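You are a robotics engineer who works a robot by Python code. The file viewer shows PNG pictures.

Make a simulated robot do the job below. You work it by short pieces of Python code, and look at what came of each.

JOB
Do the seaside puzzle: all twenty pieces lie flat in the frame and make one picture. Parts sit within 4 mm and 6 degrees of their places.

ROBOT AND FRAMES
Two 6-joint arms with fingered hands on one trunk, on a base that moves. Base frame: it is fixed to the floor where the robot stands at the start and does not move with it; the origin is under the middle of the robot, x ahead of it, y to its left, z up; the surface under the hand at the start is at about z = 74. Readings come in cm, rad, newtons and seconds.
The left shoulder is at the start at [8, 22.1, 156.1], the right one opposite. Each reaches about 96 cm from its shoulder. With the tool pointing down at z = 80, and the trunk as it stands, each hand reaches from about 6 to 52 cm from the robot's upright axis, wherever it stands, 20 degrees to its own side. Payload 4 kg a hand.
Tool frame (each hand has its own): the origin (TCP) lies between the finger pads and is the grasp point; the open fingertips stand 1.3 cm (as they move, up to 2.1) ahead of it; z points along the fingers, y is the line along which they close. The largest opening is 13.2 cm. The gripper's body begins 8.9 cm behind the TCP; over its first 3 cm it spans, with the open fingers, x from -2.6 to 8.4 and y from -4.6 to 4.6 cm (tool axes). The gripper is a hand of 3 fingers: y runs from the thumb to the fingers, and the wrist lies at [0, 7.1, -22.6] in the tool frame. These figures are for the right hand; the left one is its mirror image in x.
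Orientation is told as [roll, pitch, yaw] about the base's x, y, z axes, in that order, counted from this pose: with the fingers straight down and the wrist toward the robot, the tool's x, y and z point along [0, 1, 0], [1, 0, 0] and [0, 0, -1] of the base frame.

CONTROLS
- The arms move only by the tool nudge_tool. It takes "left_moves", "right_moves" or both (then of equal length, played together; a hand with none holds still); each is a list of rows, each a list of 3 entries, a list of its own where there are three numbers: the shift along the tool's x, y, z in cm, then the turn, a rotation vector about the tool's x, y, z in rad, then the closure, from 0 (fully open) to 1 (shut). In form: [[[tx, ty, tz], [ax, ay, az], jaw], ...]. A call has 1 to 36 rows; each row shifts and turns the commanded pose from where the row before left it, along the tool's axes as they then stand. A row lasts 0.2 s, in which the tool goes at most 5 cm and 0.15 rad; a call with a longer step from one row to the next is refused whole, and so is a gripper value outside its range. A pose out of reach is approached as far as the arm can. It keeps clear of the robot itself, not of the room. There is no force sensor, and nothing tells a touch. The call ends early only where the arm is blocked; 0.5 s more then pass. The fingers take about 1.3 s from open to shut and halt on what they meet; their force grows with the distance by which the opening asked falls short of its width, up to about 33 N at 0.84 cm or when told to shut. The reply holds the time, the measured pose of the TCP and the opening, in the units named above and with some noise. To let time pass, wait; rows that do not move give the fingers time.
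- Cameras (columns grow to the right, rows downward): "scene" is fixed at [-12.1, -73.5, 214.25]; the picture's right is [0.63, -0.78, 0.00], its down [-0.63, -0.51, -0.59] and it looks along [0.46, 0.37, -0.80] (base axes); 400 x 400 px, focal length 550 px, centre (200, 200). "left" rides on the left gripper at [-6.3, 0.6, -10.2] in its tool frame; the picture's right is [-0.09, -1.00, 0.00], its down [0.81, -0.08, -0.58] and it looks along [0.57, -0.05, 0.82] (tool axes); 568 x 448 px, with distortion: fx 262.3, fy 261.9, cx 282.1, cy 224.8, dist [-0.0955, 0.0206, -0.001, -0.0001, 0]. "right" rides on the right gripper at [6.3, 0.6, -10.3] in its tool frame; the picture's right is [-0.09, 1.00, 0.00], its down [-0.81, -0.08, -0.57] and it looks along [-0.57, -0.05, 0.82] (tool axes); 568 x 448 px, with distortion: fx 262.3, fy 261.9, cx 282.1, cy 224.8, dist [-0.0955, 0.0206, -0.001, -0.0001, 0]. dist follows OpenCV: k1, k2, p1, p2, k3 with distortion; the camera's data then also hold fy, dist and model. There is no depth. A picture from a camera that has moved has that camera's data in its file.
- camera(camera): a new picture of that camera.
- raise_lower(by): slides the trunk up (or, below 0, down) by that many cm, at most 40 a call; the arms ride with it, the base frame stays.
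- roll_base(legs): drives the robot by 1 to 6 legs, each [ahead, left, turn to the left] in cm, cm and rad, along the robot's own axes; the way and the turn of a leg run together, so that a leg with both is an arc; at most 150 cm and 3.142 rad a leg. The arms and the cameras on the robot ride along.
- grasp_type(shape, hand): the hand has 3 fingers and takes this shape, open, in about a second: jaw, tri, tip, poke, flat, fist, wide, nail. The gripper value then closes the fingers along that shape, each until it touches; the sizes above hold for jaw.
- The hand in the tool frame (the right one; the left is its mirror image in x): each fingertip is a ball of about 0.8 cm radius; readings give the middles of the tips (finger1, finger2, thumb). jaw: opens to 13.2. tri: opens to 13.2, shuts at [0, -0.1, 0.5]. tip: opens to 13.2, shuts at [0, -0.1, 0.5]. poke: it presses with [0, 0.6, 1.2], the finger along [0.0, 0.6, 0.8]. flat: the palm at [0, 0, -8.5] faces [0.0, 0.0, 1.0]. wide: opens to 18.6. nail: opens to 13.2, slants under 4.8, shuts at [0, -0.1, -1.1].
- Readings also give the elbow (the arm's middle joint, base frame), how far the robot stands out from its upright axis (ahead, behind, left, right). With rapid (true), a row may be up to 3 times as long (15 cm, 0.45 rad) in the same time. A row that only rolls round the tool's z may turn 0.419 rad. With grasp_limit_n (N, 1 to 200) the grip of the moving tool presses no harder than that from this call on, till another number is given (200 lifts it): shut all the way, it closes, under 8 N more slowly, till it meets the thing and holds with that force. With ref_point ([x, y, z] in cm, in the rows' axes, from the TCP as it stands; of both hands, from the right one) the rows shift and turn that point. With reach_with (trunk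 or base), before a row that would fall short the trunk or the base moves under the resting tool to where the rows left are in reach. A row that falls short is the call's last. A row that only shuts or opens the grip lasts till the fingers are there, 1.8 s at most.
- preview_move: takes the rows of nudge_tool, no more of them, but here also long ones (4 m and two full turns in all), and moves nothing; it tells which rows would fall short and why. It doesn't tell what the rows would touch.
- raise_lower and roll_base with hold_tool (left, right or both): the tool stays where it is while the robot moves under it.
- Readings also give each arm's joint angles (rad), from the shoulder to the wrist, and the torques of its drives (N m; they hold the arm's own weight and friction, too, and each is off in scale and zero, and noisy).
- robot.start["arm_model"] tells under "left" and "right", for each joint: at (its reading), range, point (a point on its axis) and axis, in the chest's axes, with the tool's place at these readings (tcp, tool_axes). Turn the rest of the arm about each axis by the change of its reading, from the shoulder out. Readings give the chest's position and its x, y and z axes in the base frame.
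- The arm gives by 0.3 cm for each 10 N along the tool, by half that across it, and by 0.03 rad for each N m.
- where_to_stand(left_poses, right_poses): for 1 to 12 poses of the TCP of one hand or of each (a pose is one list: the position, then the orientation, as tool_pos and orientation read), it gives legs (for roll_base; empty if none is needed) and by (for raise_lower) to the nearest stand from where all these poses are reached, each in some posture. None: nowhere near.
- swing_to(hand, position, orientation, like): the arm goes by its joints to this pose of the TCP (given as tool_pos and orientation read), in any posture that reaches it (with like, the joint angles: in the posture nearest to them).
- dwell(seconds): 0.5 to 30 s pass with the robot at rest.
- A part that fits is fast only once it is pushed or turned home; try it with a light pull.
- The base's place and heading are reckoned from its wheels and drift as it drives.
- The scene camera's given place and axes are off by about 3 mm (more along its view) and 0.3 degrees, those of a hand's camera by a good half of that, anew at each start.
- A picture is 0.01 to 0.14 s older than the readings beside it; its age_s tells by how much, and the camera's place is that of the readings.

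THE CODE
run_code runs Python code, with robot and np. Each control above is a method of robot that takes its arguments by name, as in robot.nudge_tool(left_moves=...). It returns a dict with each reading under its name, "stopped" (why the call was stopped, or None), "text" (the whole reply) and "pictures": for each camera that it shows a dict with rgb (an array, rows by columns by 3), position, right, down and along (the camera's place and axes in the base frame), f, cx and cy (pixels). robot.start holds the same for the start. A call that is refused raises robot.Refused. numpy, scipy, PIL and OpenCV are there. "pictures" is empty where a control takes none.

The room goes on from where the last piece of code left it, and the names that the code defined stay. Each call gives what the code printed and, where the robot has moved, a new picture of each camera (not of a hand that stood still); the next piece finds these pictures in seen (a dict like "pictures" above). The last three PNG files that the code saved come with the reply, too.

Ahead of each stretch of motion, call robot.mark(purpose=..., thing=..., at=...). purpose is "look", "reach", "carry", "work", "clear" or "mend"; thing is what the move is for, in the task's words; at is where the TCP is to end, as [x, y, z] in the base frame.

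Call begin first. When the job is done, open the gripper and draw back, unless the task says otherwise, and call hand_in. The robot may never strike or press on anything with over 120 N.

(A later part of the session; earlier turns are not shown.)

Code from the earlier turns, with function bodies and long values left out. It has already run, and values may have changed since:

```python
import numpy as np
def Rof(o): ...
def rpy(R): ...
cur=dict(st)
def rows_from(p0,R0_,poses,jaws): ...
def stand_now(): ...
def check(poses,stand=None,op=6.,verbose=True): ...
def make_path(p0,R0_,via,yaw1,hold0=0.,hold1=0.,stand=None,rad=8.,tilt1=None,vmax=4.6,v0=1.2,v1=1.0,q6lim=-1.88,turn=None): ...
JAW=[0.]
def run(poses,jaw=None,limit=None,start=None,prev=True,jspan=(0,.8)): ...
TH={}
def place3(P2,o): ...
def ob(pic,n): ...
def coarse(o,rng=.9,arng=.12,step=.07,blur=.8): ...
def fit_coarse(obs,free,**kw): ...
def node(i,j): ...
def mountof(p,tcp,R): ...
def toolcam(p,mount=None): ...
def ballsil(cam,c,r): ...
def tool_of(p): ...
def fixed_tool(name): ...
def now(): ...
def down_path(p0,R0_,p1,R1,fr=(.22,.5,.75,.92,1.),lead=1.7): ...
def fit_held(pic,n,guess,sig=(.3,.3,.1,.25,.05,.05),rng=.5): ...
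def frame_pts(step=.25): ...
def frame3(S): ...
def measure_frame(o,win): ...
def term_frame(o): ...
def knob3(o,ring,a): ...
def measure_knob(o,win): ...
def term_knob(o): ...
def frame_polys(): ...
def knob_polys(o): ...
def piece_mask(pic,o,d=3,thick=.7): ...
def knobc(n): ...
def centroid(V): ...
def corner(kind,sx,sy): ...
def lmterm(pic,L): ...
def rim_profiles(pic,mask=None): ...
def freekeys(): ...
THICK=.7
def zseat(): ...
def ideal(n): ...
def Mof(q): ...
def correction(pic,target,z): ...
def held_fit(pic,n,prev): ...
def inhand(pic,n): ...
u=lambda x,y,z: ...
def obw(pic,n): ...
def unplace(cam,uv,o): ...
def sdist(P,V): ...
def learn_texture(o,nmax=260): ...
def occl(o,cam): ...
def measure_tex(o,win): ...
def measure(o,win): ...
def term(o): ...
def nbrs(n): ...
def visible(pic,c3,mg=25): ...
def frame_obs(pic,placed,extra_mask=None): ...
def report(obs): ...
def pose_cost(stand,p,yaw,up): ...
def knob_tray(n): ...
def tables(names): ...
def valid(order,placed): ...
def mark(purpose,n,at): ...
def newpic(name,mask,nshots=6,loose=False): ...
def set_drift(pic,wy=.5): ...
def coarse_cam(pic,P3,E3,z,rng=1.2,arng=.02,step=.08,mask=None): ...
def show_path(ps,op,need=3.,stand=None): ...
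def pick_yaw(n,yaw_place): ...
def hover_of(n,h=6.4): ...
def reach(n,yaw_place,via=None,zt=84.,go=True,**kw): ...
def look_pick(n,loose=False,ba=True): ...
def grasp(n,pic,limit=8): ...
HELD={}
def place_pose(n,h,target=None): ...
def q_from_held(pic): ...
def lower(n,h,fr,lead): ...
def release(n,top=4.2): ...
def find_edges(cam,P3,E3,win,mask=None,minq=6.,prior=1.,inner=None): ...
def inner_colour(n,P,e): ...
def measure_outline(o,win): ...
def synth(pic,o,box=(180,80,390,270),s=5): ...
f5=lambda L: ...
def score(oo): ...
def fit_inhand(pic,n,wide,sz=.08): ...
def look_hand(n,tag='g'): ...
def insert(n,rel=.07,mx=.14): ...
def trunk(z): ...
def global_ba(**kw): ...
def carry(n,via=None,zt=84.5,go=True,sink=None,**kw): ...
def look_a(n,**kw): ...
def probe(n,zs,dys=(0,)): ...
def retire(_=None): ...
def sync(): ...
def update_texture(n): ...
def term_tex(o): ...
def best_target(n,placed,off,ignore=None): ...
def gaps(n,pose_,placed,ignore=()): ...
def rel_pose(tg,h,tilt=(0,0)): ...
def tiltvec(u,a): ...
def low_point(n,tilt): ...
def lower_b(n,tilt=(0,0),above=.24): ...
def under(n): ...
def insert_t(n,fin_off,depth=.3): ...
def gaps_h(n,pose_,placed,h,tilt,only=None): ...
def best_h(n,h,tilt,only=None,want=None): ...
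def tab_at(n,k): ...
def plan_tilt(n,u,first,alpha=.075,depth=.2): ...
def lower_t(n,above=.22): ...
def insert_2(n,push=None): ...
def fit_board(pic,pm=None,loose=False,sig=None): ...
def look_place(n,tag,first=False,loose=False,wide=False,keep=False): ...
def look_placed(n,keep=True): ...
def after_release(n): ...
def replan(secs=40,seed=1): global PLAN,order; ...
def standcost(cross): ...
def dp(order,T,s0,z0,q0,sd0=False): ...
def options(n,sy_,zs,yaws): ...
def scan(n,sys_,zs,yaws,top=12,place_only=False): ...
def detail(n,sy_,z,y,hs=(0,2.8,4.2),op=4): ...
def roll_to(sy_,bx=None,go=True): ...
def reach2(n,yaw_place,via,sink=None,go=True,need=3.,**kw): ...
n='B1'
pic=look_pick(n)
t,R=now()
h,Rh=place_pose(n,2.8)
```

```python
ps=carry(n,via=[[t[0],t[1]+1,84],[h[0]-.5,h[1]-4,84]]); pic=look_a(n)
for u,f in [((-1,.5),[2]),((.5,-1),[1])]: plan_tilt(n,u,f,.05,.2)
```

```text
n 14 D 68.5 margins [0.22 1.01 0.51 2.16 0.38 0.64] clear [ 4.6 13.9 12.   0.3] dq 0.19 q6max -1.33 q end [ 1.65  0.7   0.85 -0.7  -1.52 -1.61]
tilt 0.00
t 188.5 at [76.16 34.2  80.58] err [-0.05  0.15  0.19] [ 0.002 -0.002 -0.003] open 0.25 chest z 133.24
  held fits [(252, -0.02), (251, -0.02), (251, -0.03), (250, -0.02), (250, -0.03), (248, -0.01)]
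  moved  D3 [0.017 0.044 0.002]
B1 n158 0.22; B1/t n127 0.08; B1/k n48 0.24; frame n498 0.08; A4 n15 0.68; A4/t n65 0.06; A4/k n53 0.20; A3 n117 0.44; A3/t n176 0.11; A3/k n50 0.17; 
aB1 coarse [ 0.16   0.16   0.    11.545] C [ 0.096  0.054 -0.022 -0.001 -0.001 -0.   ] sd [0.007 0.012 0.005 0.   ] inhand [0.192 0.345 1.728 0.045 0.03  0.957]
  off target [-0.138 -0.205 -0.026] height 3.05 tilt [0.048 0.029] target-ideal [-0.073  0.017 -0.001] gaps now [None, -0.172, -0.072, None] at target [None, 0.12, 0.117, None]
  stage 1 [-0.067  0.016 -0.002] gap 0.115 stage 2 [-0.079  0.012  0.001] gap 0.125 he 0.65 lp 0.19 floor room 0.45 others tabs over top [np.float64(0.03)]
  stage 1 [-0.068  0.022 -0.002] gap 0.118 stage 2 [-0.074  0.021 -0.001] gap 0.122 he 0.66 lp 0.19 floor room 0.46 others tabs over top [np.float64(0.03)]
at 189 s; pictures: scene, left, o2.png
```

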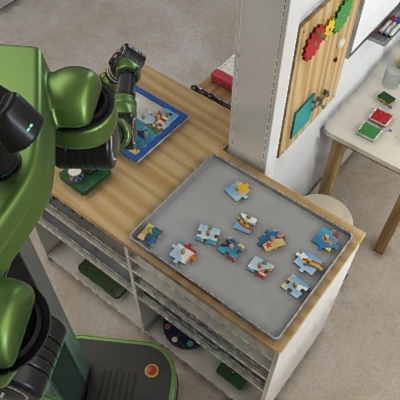

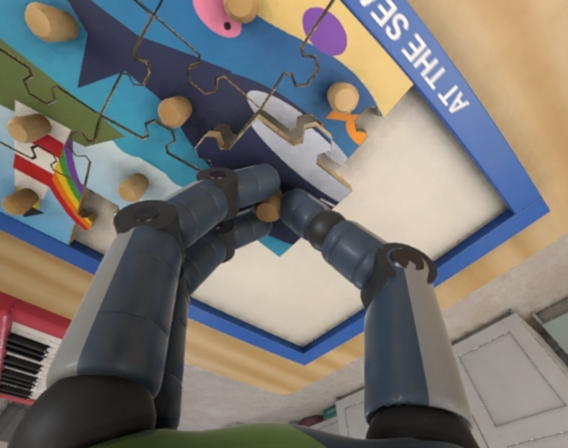

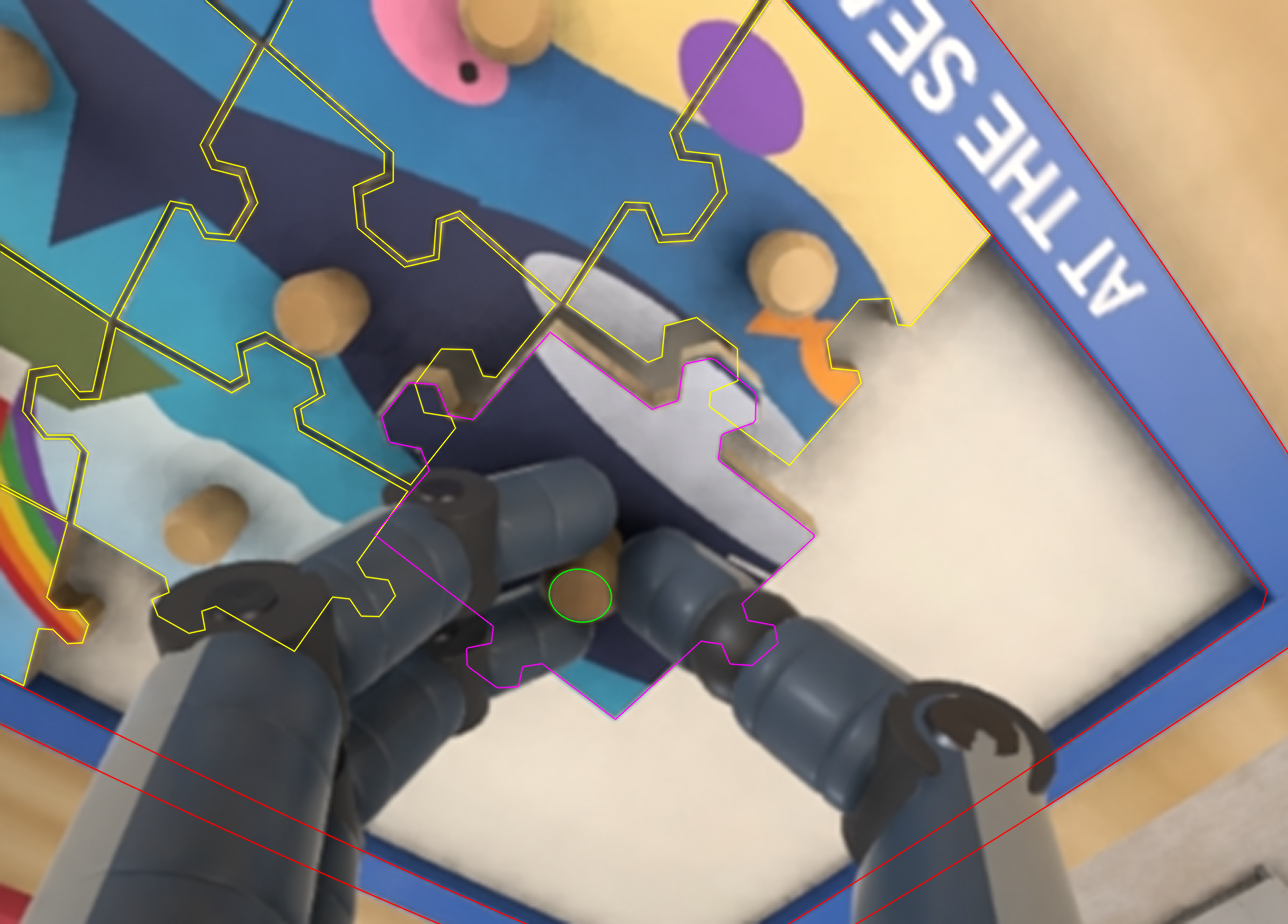

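```python
plan_tilt(n,(.5,-1),[1],.05,.2); HELD['now']=now()
check([rel_pose(HELD['target'],HELD['he'],HELD['tilt']),rel_pose(HELD['tg2'],0.03,HELD['tilt']*0)],op=1.5)
lower_t(n); pic=look_place(n,'b',wide=True); plan_tilt(n,*HELD['plan']); under(n)
```

```text
stage 1 [-0.068  0.022 -0.002] gap 0.118 stage 2 [-0.074  0.021 -0.001] gap 0.122 he 0.66 lp 0.19 floor room 0.46 others tabs over top [np.float64(0.03)]
n 2 D 69.9 margins [0.2  1.42 0.67 2.16 0.54 1.46] clear [ 3.9 24.  17.5 18.2] dq 0.05 q6max -1.44 q end [ 1.67  0.74  0.7  -0.65 -1.44 -1.54]
n 4 D 69.4 margins [0.22 1.44 0.73 2.16 0.49 1.41] clear [ 4.4 23.9 18.3 17.9] dq 0.04 q6max -1.48 q end [ 1.65  0.72  0.76 -0.7  -1.48 -1.54]
t 190.6 at [76.42 34.31 78.79] err [0.13 0.05 0.12] [ 0.001 -0.005 -0.002] open 0.25 chest z 133.24
  torques 18.93 7.95
  held fits [(249, -0.0), (249, -0.0), (249, 0.0), (249, -0.01), (249, -0.01), (248, 0.0)]
B1 n159 0.18; B1/t n127 0.07; B1/k n49 0.29; frame n487 0.08; A4 n12 0.30; A4/t n81 0.06; A4/k n53 0.23; A3 n120 0.40; A3/t n180 0.10; A3/k n53 0.25; 
bB1 coarse [-0.08   0.08   0.    11.243] C [ 0.15  -0.009 -0.026  0.    -0.001  0.   ] sd [0.005 0.01  0.004 0.   ] inhand [0.193 0.348 1.731 0.043 0.028 0.956]
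  off target [ 0.111 -0.077 -0.003] height 1.13 tilt [0.044 0.017] target-ideal [-0.073  0.019 -0.001] gaps now [None, 0.004, -0.0, None] at target [None, 0.122, 0.118, None]
  stage 1 [-0.069  0.024 -0.002] gap 0.120 stage 2 [-0.074  0.022 -0.001] gap 0.122 he 0.66 lp 0.19 floor room 0.46 others tabs over top [np.float64(0.03)]
  underside off target [ 0.095 -0.051 -0.002] lowest point over neighbours 0.24 gaps [None, 0.032, 0.032, None]
at 191 s; pictures: scene, left, o2.png
```

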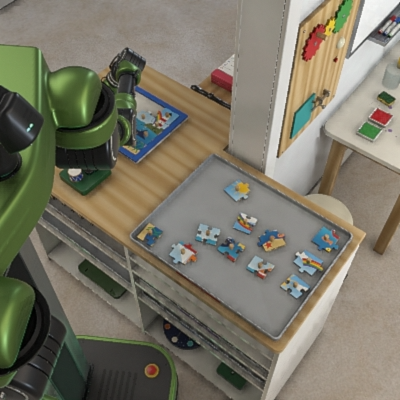

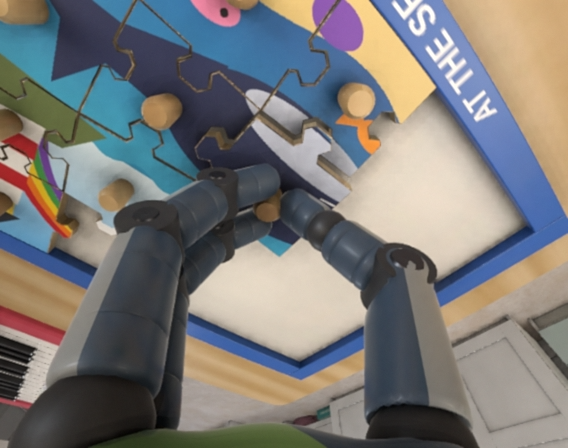

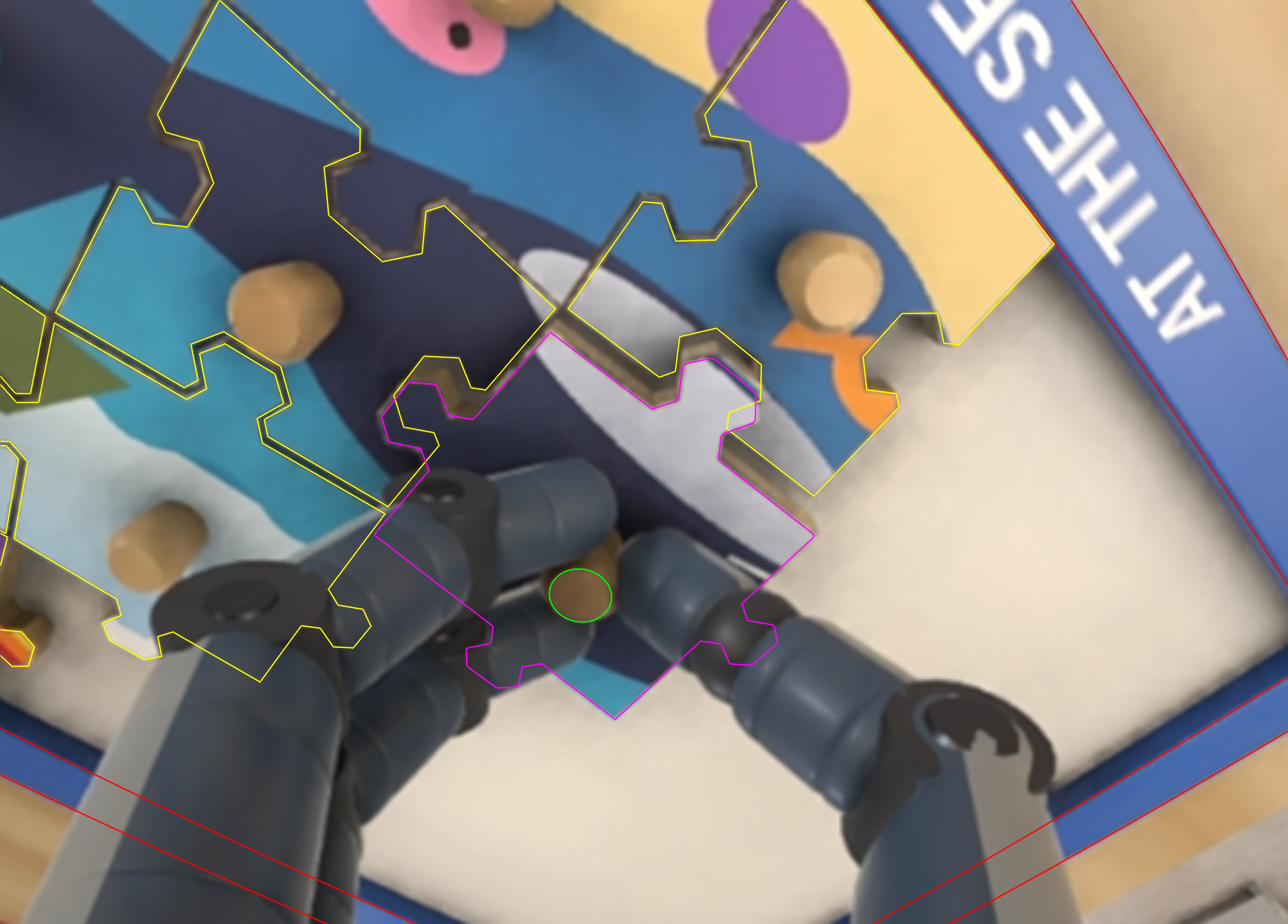

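```python
insert_2(n,push=(0,-.05,0)); pic=look_place(n,'s',wide=True)
```

```text
n 8 D 70.0 margins [0.2  1.42 0.67 2.16 0.53 1.46] clear [ 4.  23.9 17.5 18.2] dq 0.02 q6max -1.44 q end [ 1.67  0.74  0.7  -0.65 -1.44 -1.54]
  torques before 18.93 7.95
t 192.6 at [76.18 34.4  77.51] err [ 0.    0.02 -0.07] [ 0.003 -0.001 -0.004] open 0.24 chest z 133.24
  torques 19.94 7.84
  held fits [(245, 0.02), (245, 0.02), (245, 0.02), (245, 0.03), (245, 0.02), (245, 0.02)]
B1 n160 0.22; B1/t n127 0.07; B1/k n49 0.27; frame n475 0.12; A4/t n79 0.05; A4/k n55 0.16; A3 n68 0.44; A3/t n178 0.12; A3/k n56 0.26; 
sB1 coarse [ 0.08   0.    -0.005  9.417] C [0.039 0.037 0.05  0.    0.001 0.002] sd [0.006 0.013 0.004 0.001] inhand [0.182 0.361 1.711 0.045 0.028 0.956]
  off target [-0.016 -0.018 -0.002] height 0.06 tilt [0.005 0.002] target-ideal [-0.07   0.018 -0.002] gaps now [None, 0.107, 0.112, None] at target [None, 0.117, 0.112, None]
at 193 s; pictures: scene, left, o2.png
```

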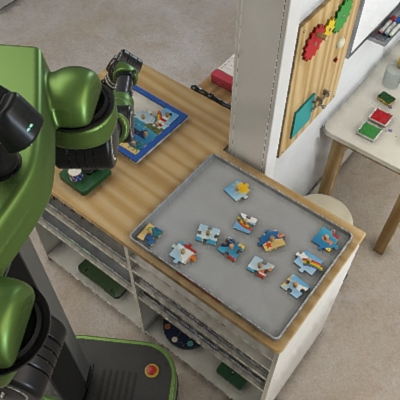

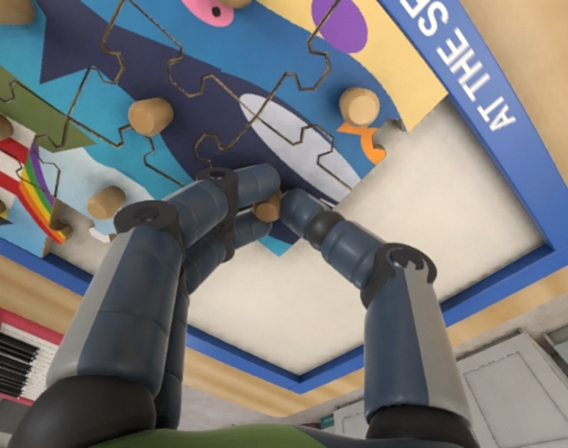

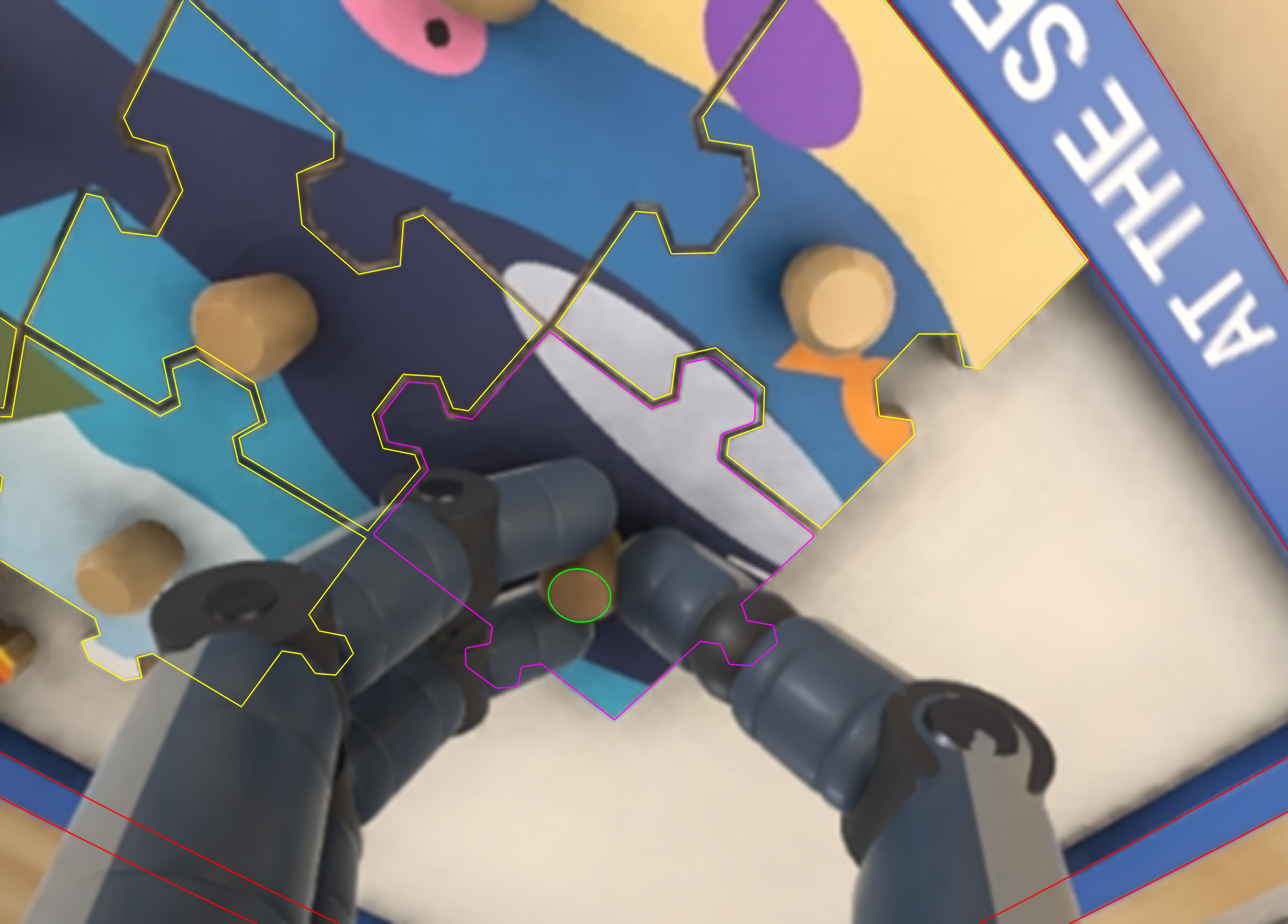

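```python
release(n); after_release(n)
n='B3'; t,R=now(); h=hover_of(n); print(np.degrees(rpy(R)),np.degrees(pick_yaw(n,np.radians(-116))))
ps=reach2(n,np.radians(-116),[[t[0]-.3,t[1]-3,84.5],[72,4,85],[h[0]+.5,h[1]+3,84]],go=False)
```

```text
moved  B1 [-0.014  0.072  0.009]
frame n529 0.08; A4/t n84 0.05; A4/k n53 0.13; A3 n68 0.37; A3/t n187 0.10; A3/k n56 0.19; B1 n143 0.18; B1/t n257 0.06; B1/k n52 0.24; 
rB1 C [ 0.091  0.032 -0.001  0.001  0.001  0.002] piece-ideal [-0.1    0.071  0.004] height 0.01+-0.02 tilt [-0.002  0.003] gaps [None, 0.073, 0.112, None]
release shift in tool [ 0.029 -0.067] 0.009
D5 -0.01 +0.01 +0.008  D4 +0.01 +0.01 +0.009  B2 +0.03 +0.03 +0.006  C1 -0.04 +0.02 +0.007  A1 +0.03 +0.17 +0.025  A4 -0.06 -0.00 +0.001  D3 -0.01 +0.08 +0.010  A3 -0.09 +0.04 +0.003  B1 -0.10 +0.07 +0.004
[ -0.06192611  -2.87091197 -55.41797665] 76.804901306557
n 26 D 67.0 margins [0.21 0.92 0.4  2.09 0.14 1.19] clear [ 4.7 14.4 12.  -3.1] dq 0.20 q6max -1.63 q end [ 0.75  0.09  1.81  0.72 -1.81  1.82]
tilt 0.80
n 2 D 53.0 margins [1.12 1.22 0.75 2.14 0.2  1.19] clear [25.7 14.4 11.5  5. ] dq 0.11 q6max -1.71 q end [ 0.75  0.07  1.71  0.71 -1.71  1.73]
at 195 s; pictures: scene, left, o3.png
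```

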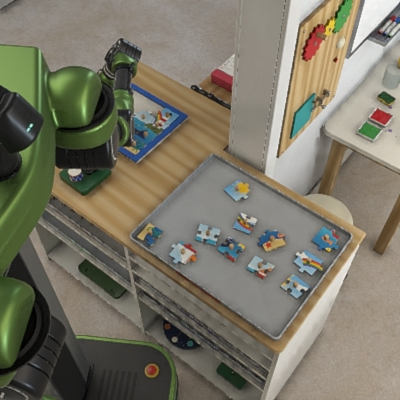

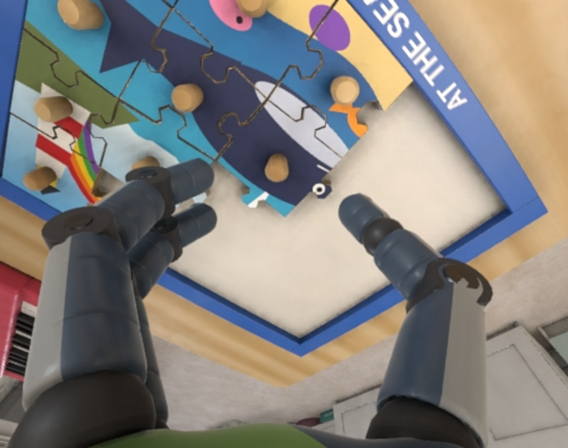

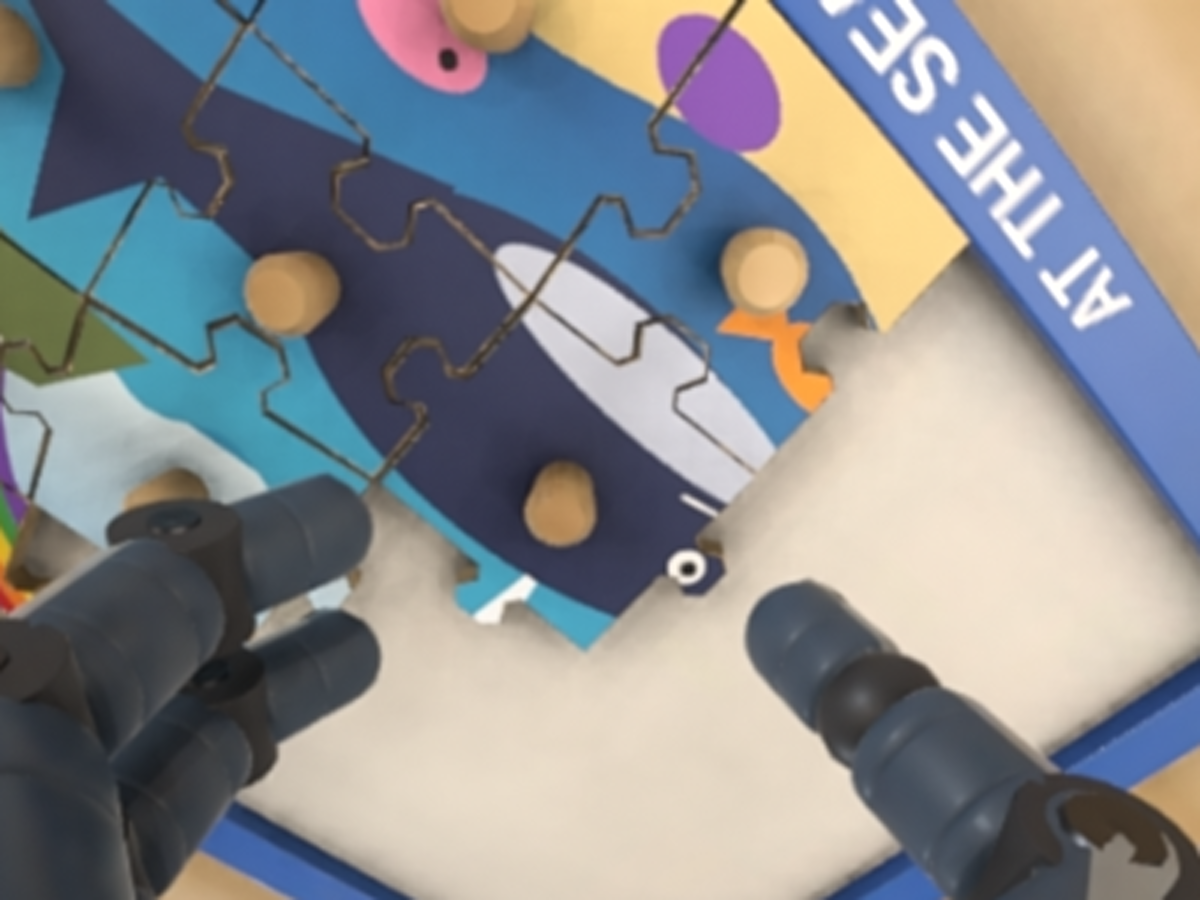

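```python
for via in ([[t[0]+.5,t[1]-3,84],[80,0,84],[h[0]+3,h[1]+2,83]],[[t[0]+.5,t[1]-3,84],[82,-6,84]],[[t[0]+.5,t[1]-3,84],[78,-6,84]]):
    ps=reach2(n,np.radians(-116),via,go=False)
```

```text
n 25 D 67.3 margins [0.22 1.07 0.57 2.11 0.13 1.19] clear [ 4.9  8.2 11.9  1.5] dq 0.18 q6max -1.63 q end [ 0.75  0.09  1.81  0.72 -1.81  1.82]
tilt 0.76
n 2 D 53.0 margins [1.12 1.22 0.75 2.14 0.2  1.19] clear [25.7 14.4 11.5  5. ] dq 0.11 q6max -1.71 q end [ 0.75  0.07  1.71  0.71 -1.71  1.73]
n 25 D 67.3 margins [0.22 1.08 0.61 2.11 0.14 1.19] clear [ 4.9  6.3 11.8  2.2] dq 0.18 q6max -1.62 q end [ 0.75  0.09  1.81  0.72 -1.81  1.82]
tilt 0.76
n 2 D 53.0 margins [1.12 1.22 0.75 2.14 0.2  1.19] clear [25.7 14.4 11.5  5. ] dq 0.11 q6max -1.71 q end [ 0.75  0.07  1.71  0.71 -1.71  1.73]
n 25 D 67.3 margins [0.22 1.04 0.56 2.11 0.15 1.19] clear [ 4.9  9.7 11.9  0.8] dq 0.18 q6max -1.63 q end [ 0.75  0.09  1.81  0.72 -1.81  1.82]
tilt 0.78
n 2 D 53.0 margins [1.12 1.22 0.75 2.14 0.2  1.19] clear [25.7 14.4 11.5  5. ] dq 0.11 q6max -1.71 q end [ 0.75  0.07  1.71  0.71 -1.71  1.73]
at 195 s; pictures: none, as the robot has not moved
```

```python
ps=reach2(n,np.radians(-116),[[t[0]+.5,t[1]-3,84.5],[78,-6,85]]); pic=look_pick(n)
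```

```text
n 25 D 67.3 margins [0.22 1.03 0.54 2.11 0.15 1.19] clear [ 4.9  9.8 11.9  0.6] dq 0.19 q6max -1.63 q end [ 0.75  0.09  1.81  0.72 -1.81  1.82]
tilt 0.80
n 2 D 53.0 margins [1.12 1.22 0.75 2.14 0.2  1.19] clear [25.7 14.4 11.5  5. ] dq 0.11 q6max -1.71 q end [ 0.75  0.07  1.71  0.71 -1.71  1.73]
t 201.3 at [ 68.95 -25.76  81.69] err [0.18 0.1  0.15] [-0.001  0.     0.006] open 5.87 chest z 133.14
BA 15s size [5.805 6.215] g [0.132] z [75.142] mount [0.216 0.008 0.179 0.002 0.004 0.002] F [79.691 34.028 -0.006] Fz [75.747] Fdim [11.672 15.573  1.986  0.759] c [0.05] Wz [75.826] sd c [0.009] sd g [0.004]
hB3 coarse [-0.16  -0.16   0.    13.459] C [0.365 0.167 0.094 0.    0.001 0.001] tex 260 K [ 0.03 -0.01]
A2 n166 0.15; B3 n272 0.13; B4 n271 0.12; C2 n271 0.10; C3 n257 0.19; C4 n91 0.12; B3/k n55 0.16; 
knob in tool [ 0.38 -0.22  6.52]
at 201 s; pictures: scene, left, o1.png
```

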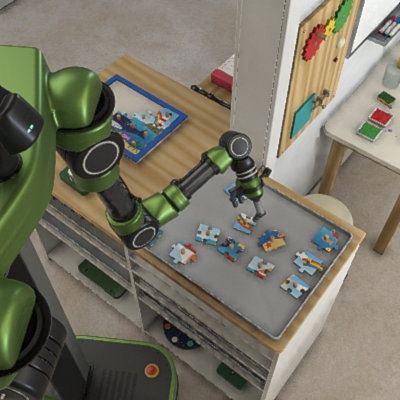

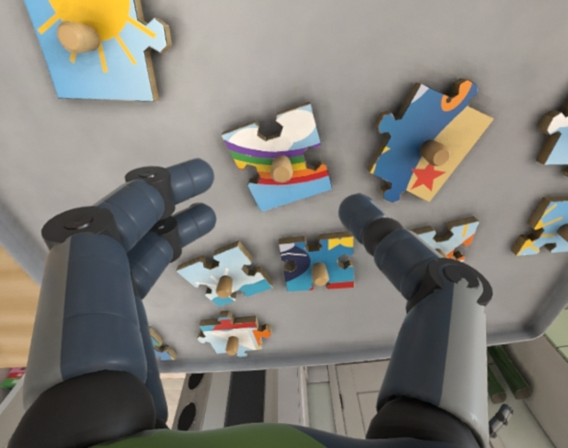

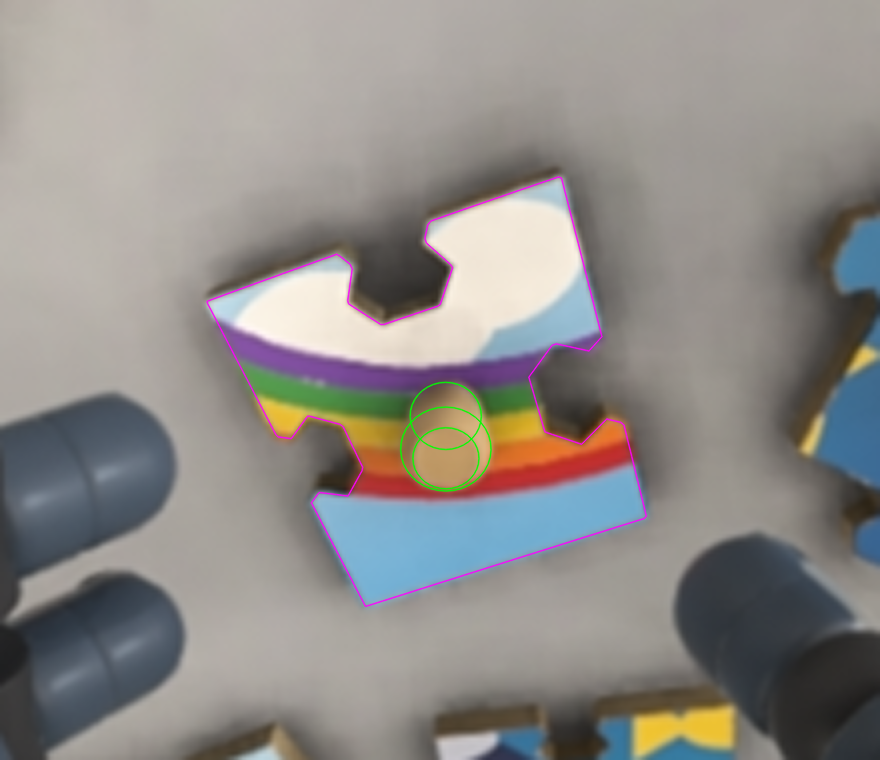

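```python
grasp(n,pic)
t,R=now(); h,Rh=place_pose(n,2.8); print(h,np.degrees(rpy(Rh)))
ps=carry(n,via=[[t[0]+.5,t[1]+1,84.5],[77,-2,85.5],[h[0]-1.5,h[1]-2,84.5]],go=False)
```

```text
n 5 D 52.8 margins [1.11 1.22 0.77 2.14 0.22 1.2 ] clear [25.8 14.1 11.4  5. ] dq 0.03 q6max -1.71 q end [ 0.75  0.07  1.71  0.71 -1.71  1.74]
t 205.0 grip 0.13 [[-1.19, 1.06, 0.63], [1.19, 0.87, 0.47], [0.04, -1.05, 0.42]] torques 8.09 7.89
  held fits [(206, -0.1), (205, -0.1), (205, -0.1), (204, -0.1), (204, -0.1), (204, -0.1)]
B3 n158 0.19; B3/t n80 0.11; B3/k n53 0.25; 
inhand [ 0.129  0.379  1.956  0.001 -0.017  2.069]
[88.00085402 27.87603098 80.65972542] [  -0.81885179   -0.52440414 -119.002837  ]
n 33 D 68.7 margins [0.34 0.97 0.44 2.09 0.14 0.54] clear [ 8.9  5.9 11.5 -1.1] dq 0.16 q6max -0.98 q end [ 1.52  0.72  0.83 -0.42 -0.98 -2.46]
tilt 0.82
at 205 s; pictures: scene, left, o1.png
```

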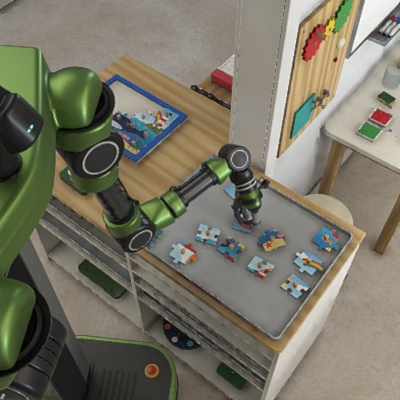

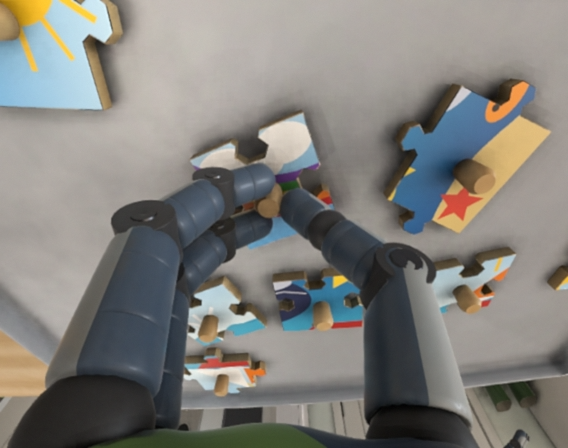

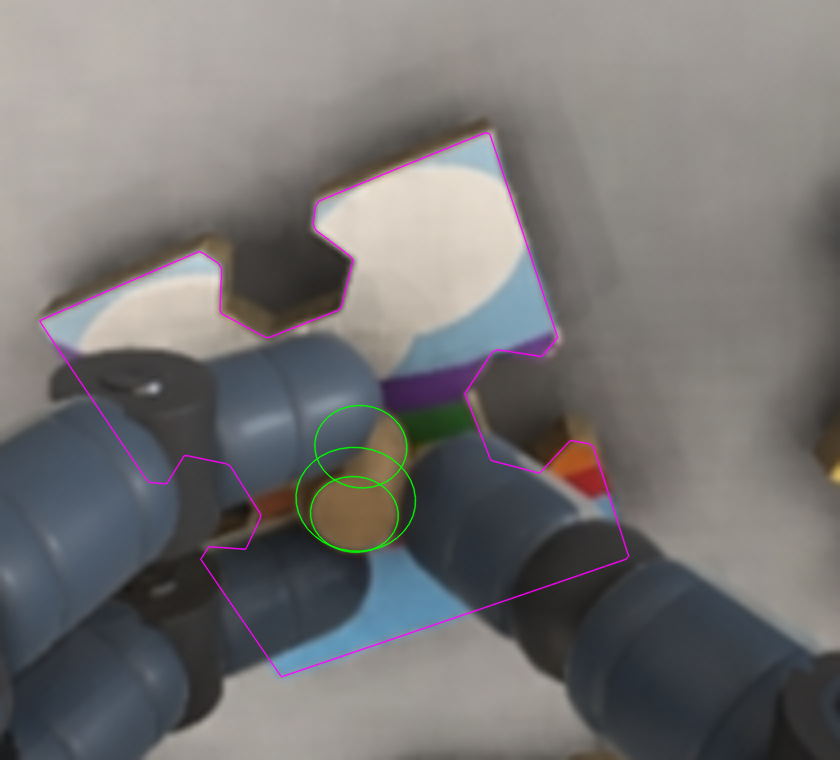

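```python
ps=carry(n,via=[[t[0]+.5,t[1]+1,84.5],[76,2,85.5],[h[0]-1.5,h[1]-2,84.5]]); pic=look_a(n)
for u,f in [((-1,.5),[2]),((-1,0),[2]),((-.3,-1),[1]),((-1,-1),[1,2])]: plan_tilt(n,u,f,.055,.2)
```

```text
n 33 D 68.7 margins [0.34 0.95 0.42 2.09 0.14 0.54] clear [ 8.9  6.8 11.5 -1.6] dq 0.16 q6max -0.98 q end [ 1.52  0.72  0.83 -0.42 -0.98 -2.46]
tilt 0.82
t 212.2 at [88.21 27.91 80.56] err [ 0.21  0.03 -0.1 ] [ 0.     0.007 -0.006] open 0.24 chest z 133.26
  held fits [(143, 0.25), (137, 0.21), (136, 0.22), (129, 0.17), (119, 0.13), (114, 0.11)]
B3 n156 0.43; B3/t n74 0.17; B3/k n51 0.50; frame n206 0.16; A1 n4 0.59; A1/t n52 0.11; D3 n109 0.20; D3/t n158 0.07; D3/k n48 0.40; 
aB3 coarse [0.08  0.32  0.005 7.603] C [ 0.077  0.202  0.209  0.001 -0.002  0.003] sd [0.011 0.011 0.012 0.001] inhand [ 0.158  0.38   1.704  0.068 -0.067  2.138]
  off target [ 0.141 -0.111  0.069] height 3.09 tilt [ 0.072 -0.059] target-ideal [-0.056  0.068 -0.001] gaps now [-0.135, -0.28, -0.222, None] at target [0.183, -0.001, 0.061, None]
  stage 1 [-0.029  0.146  0.001] gap 0.081 stage 2 [-0.091  0.189  0.01 ] gap 0.108 he 0.63 lp 0.22 floor room 0.41 others tabs over top [np.float64(-0.02)]
  stage 1 [-0.035  0.154  0.005] gap 0.080 stage 2 [-0.091  0.189  0.01 ] gap 0.108 he 0.64 lp 0.18 floor room 0.46 others tabs over top [np.float64(-0.06)]
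  stage 1 [-0.043  0.164  0.009] gap 0.081 stage 2 [-0.003  0.111  0.   ] gap 0.112 he 0.62 lp 0.20 floor room 0.42 others tabs over top [np.float64(-0.11)]
  stage 1 [-0.043  0.164  0.009] gap 0.081 stage 2 [-0.021 -0.05  -0.   ] gap 0.149 he 0.60 lp 0.23 floor room 0.36 others tabs over top []
at 212 s; pictures: scene, left, o2.png
```

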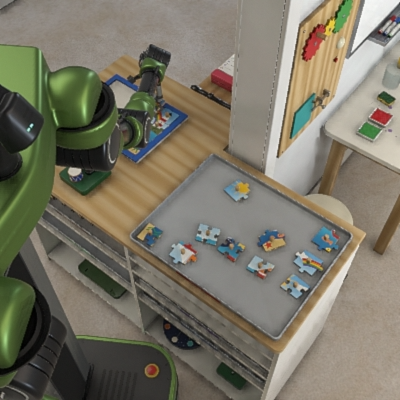

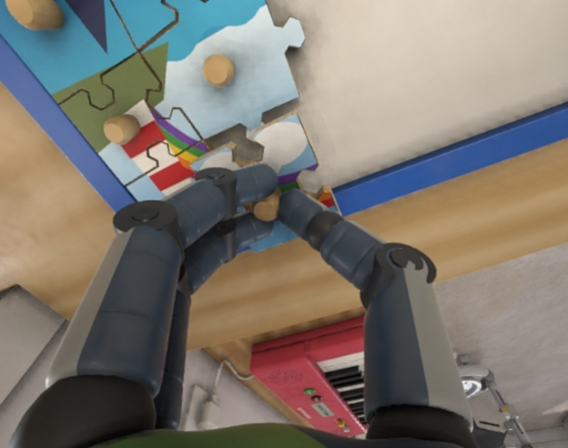

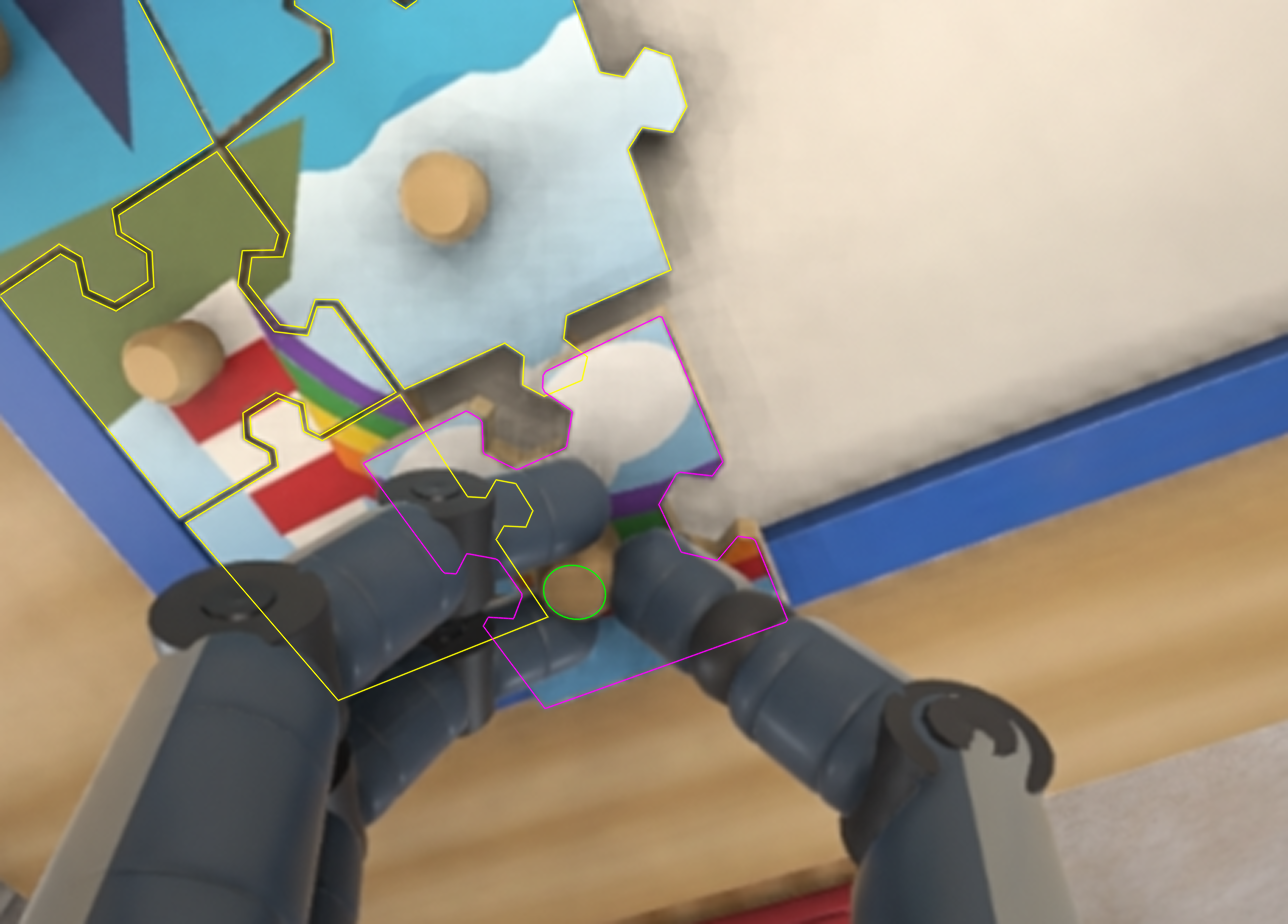

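```python
pic=look_place(n,'a2',wide=True)
pic=look_place(n,'a3',wide=True)
for u,f in [((-1,.5),[2]),((-.3,-1),[1]),((-1,-1),[1,2])]: plan_tilt(n,u,f,.055,.2)
```

```text
held fits [(169, -0.02), (169, -0.02), (166, -0.01), (166, -0.01), (157, 0.02), (157, 0.02)]
B3 n156 0.36; B3/t n73 0.13; B3/k n51 0.28; frame n206 0.15; A1 n4 0.55; A1/t n52 0.10; D3 n109 0.22; D3/t n158 0.08; D3/k n48 0.30; 
a2B3 coarse [-0.16   0.32   0.005  7.991] C [ 0.077  0.204  0.211  0.    -0.002  0.003] sd [0.01  0.011 0.011 0.001] inhand [ 0.169  0.391  1.716  0.071 -0.071  2.136]
  off target [ 0.145 -0.125  0.068] height 3.08 tilt [ 0.075 -0.063] target-ideal [-0.056  0.068 -0.001] gaps now [-0.136, -0.286, -0.235, None] at target [0.183, -0.001, 0.061, None]
  held fits [(167, -0.01), (167, -0.01), (164, 0.0), (164, 0.0), (155, 0.02), (155, 0.02)]
B3 n155 0.36; B3/t n73 0.13; B3/k n48 0.27; frame n206 0.16; A1 n4 0.30; A1/t n52 0.13; D3 n109 0.21; D3/t n157 0.07; D3/k n48 0.33; 
a3B3 coarse [-0.16   0.32   0.005  7.731] C [ 0.077  0.205  0.213  0.001 -0.002  0.003] sd [0.01  0.011 0.011 0.001] inhand [ 0.172  0.391  1.721  0.07  -0.072  2.136]
  off target [ 0.146 -0.126  0.068] height 3.08 tilt [ 0.074 -0.063] target-ideal [-0.055  0.07  -0.001] gaps now [-0.138, -0.288, -0.235, None] at target [0.183, -0.002, 0.062, None]
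  stage 1 [-0.03   0.147  0.001] gap 0.081 stage 2 [-0.091  0.19   0.01 ] gap 0.107 he 0.63 lp 0.22 floor room 0.41 others tabs over top [np.float64(-0.02)]
  stage 1 [-0.043  0.166  0.009] gap 0.080 stage 2 [-0.003  0.113  0.   ] gap 0.111 he 0.62 lp 0.20 floor room 0.42 others tabs over top [np.float64(-0.11)]
  stage 1 [-0.043  0.166  0.009] gap 0.080 stage 2 [-0.019 -0.05   0.   ] gap 0.148 he 0.60 lp 0.23 floor room 0.36 others tabs over top []
at 212 s; pictures: o2.png
```

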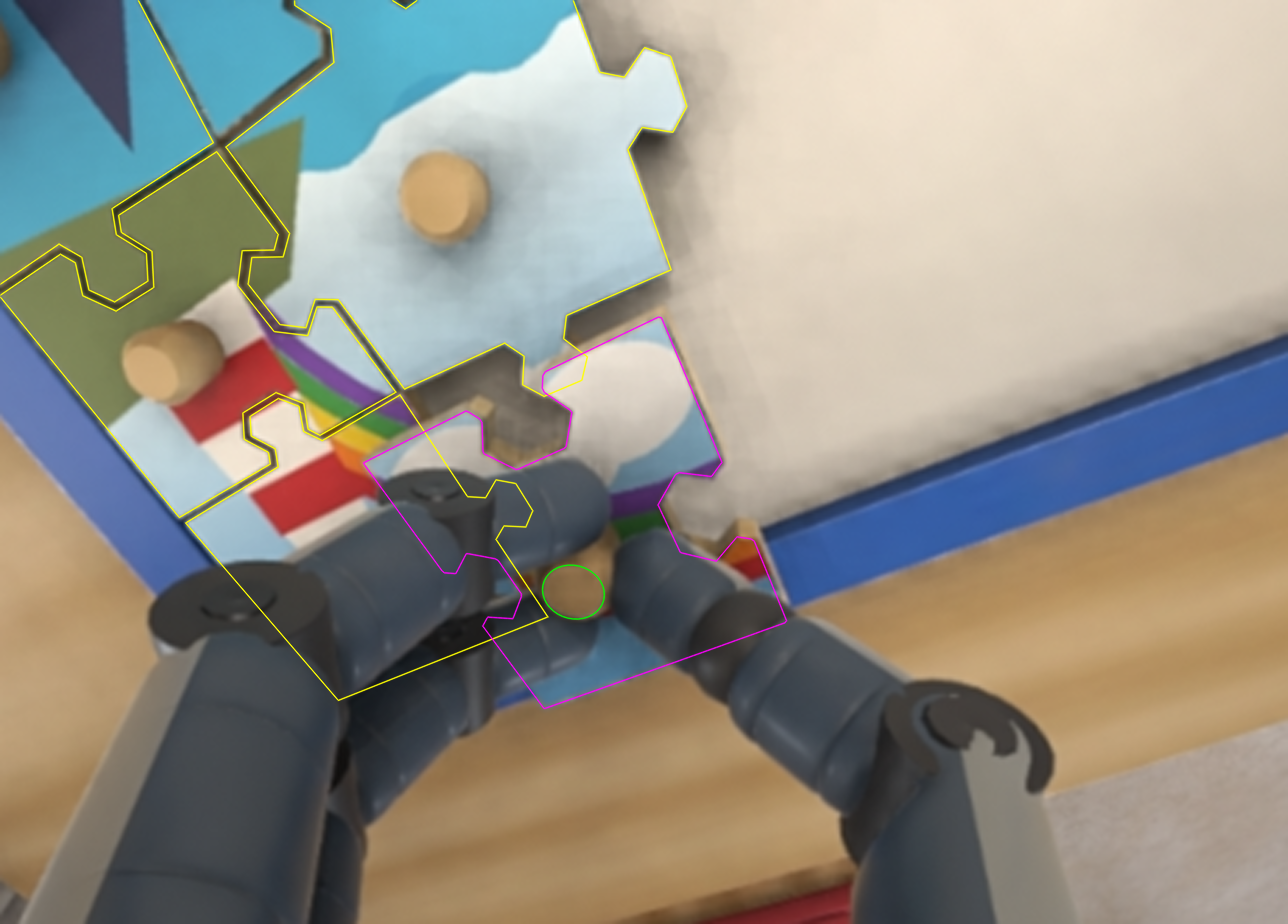

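```python
plan_tilt(n,(-1,-1),[1,2],.06,.2); HELD['now']=now()
check([rel_pose(HELD['target'],HELD['he'],HELD['tilt']),rel_pose(HELD['tg2'],0.03,HELD['tilt']*0)],op=1.5)
lower_t(n); pic=look_place(n,'b',wide=True); plan_tilt(n,*HELD['plan']); under(n)
```

```text
stage 1 [-0.043  0.166  0.009] gap 0.080 stage 2 [-0.019 -0.05   0.   ] gap 0.148 he 0.61 lp 0.25 floor room 0.34 others tabs over top []
n 2 D 71.8 margins [0.33 1.27 0.37 2.47 1.14 0.5 ] clear [ 8.8 17.2 17.5 19.1] dq 0.24 q6max -0.81 q end [ 1.54  0.9   0.41 -0.38 -0.81 -2.49]
n 4 D 70.2 margins [0.33 1.39 0.64 2.47 1.06 0.48] clear [ 8.7 16.7 18.3 18.5] dq 0.05 q6max -0.89 q end [ 1.53  0.77  0.68 -0.38 -0.89 -2.51]
t 214.2 at [88.24 28.21 78.56] err [0.07 0.09 0.08] [-0.001 -0.002  0.003] open 0.24 chest z 133.26
  torques 19.82 8.3
  held fits [(188, 0.02), (187, 0.02), (187, 0.02), (186, 0.02), (182, 0.03), (182, 0.03)]
B3 n158 0.28; B3/t n73 0.13; B3/k n51 0.33; frame n203 0.13; A1/t n37 0.07; D3 n100 0.12; D3/t n163 0.09; D3/k n49 0.35; 
bB3 coarse [-0.08   0.16   0.005  9.278] C [ 0.082  0.225  0.084  0.001 -0.001  0.003] sd [0.011 0.013 0.011 0.001] inhand [ 0.159  0.391  1.698  0.071 -0.074  2.136]
  off target [0.06  0.064 0.014] height 1.17 tilt [ 0.044 -0.047] target-ideal [-0.067  0.067 -0.001] gaps now [0.102, 0.023, 0.099, None] at target [0.193, -0.002, 0.061, None]
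  stage 1 [-0.054  0.164  0.009] gap 0.081 stage 2 [-0.02 -0.05  0.  ] gap 0.148 he 0.61 lp 0.25 floor room 0.34 others tabs over top []
  underside off target [ 0.079 -0.002  0.004] lowest point over neighbours 0.19 gaps [0.07, 0.012, 0.102, None]
at 214 s; pictures: scene, left, o2.png
```

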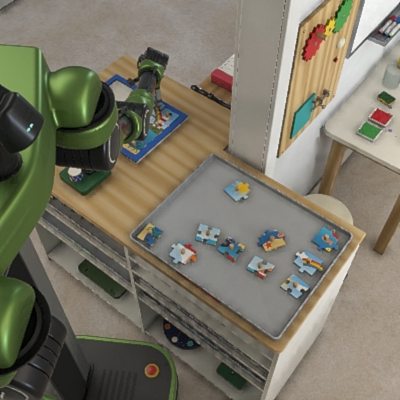

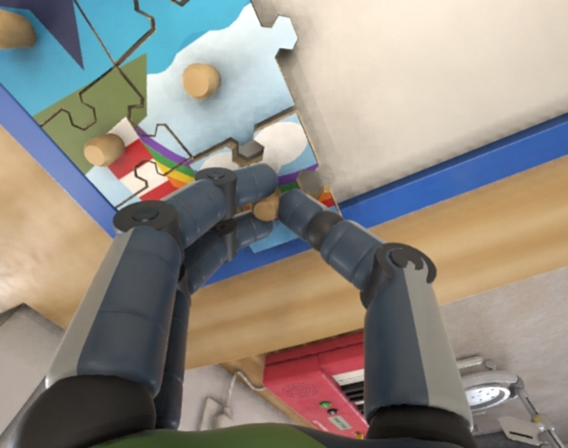

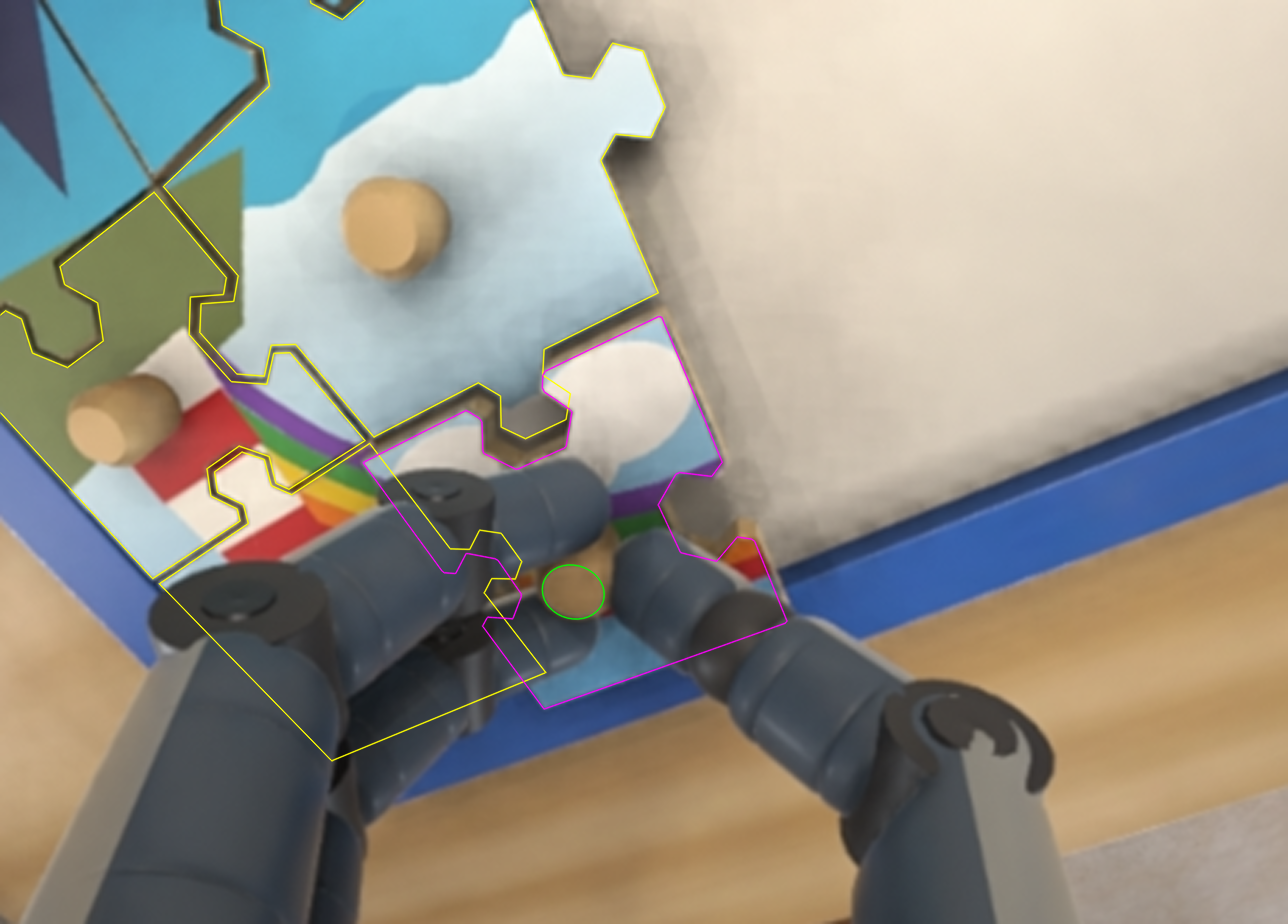

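```python
def ins_path(n,push=None,keep=0.,hend=.03):
    HELD['now']=t,R=now(); tg,t2,tl,he,lp=[HELD[k] for k in ('target','tg2','tilt','he','lp')]; h=TH['Q'+HELD['pic']][3]-TH['Wz'][0]
    fin=t2+(0 if push is None else np.array(push)); f=lambda a:tl*(keep+(1-keep)*a)
    st_=[(tg,max(h-.08,THICK+.1+lp),tl),(tg,(THICK+.1+lp+he)/2,tl),(tg,he,tl),(t2,he-.01,tl),(t2,he-.1,f(.85)),(t2,he*.6,f(.5)),((t2+fin)/2,he*.28,f(.2)),(fin,hend,f(0))]
    return t,R,[rel_pose(*s) for s in st_]
HELD['tg2']=ideal(n)+np.array([-.04,.03,0.])
t,R,ps=ins_path(n,(0,-.03,0)); check(ps,op=1.5)
print(robot.preview_move(left_moves=rows_from(t,R,ps,[JAW[0]]*len(ps)))['text'])
```

```text
n 8 D 71.8 margins [0.33 1.27 0.38 2.48 1.11 0.49] clear [ 8.8 17.1 17.6 19. ] dq 0.08 q6max -0.81 q end [ 1.54  0.9   0.41 -0.38 -0.81 -2.49]
every row is in reach
left fingertips at the last pose, as now bent (base frame): [[86.7, 27.9, 77.1], [88.7, 26.6, 77.0], [88.6, 28.7, 77.1]]
at 214 s; pictures: scene
```

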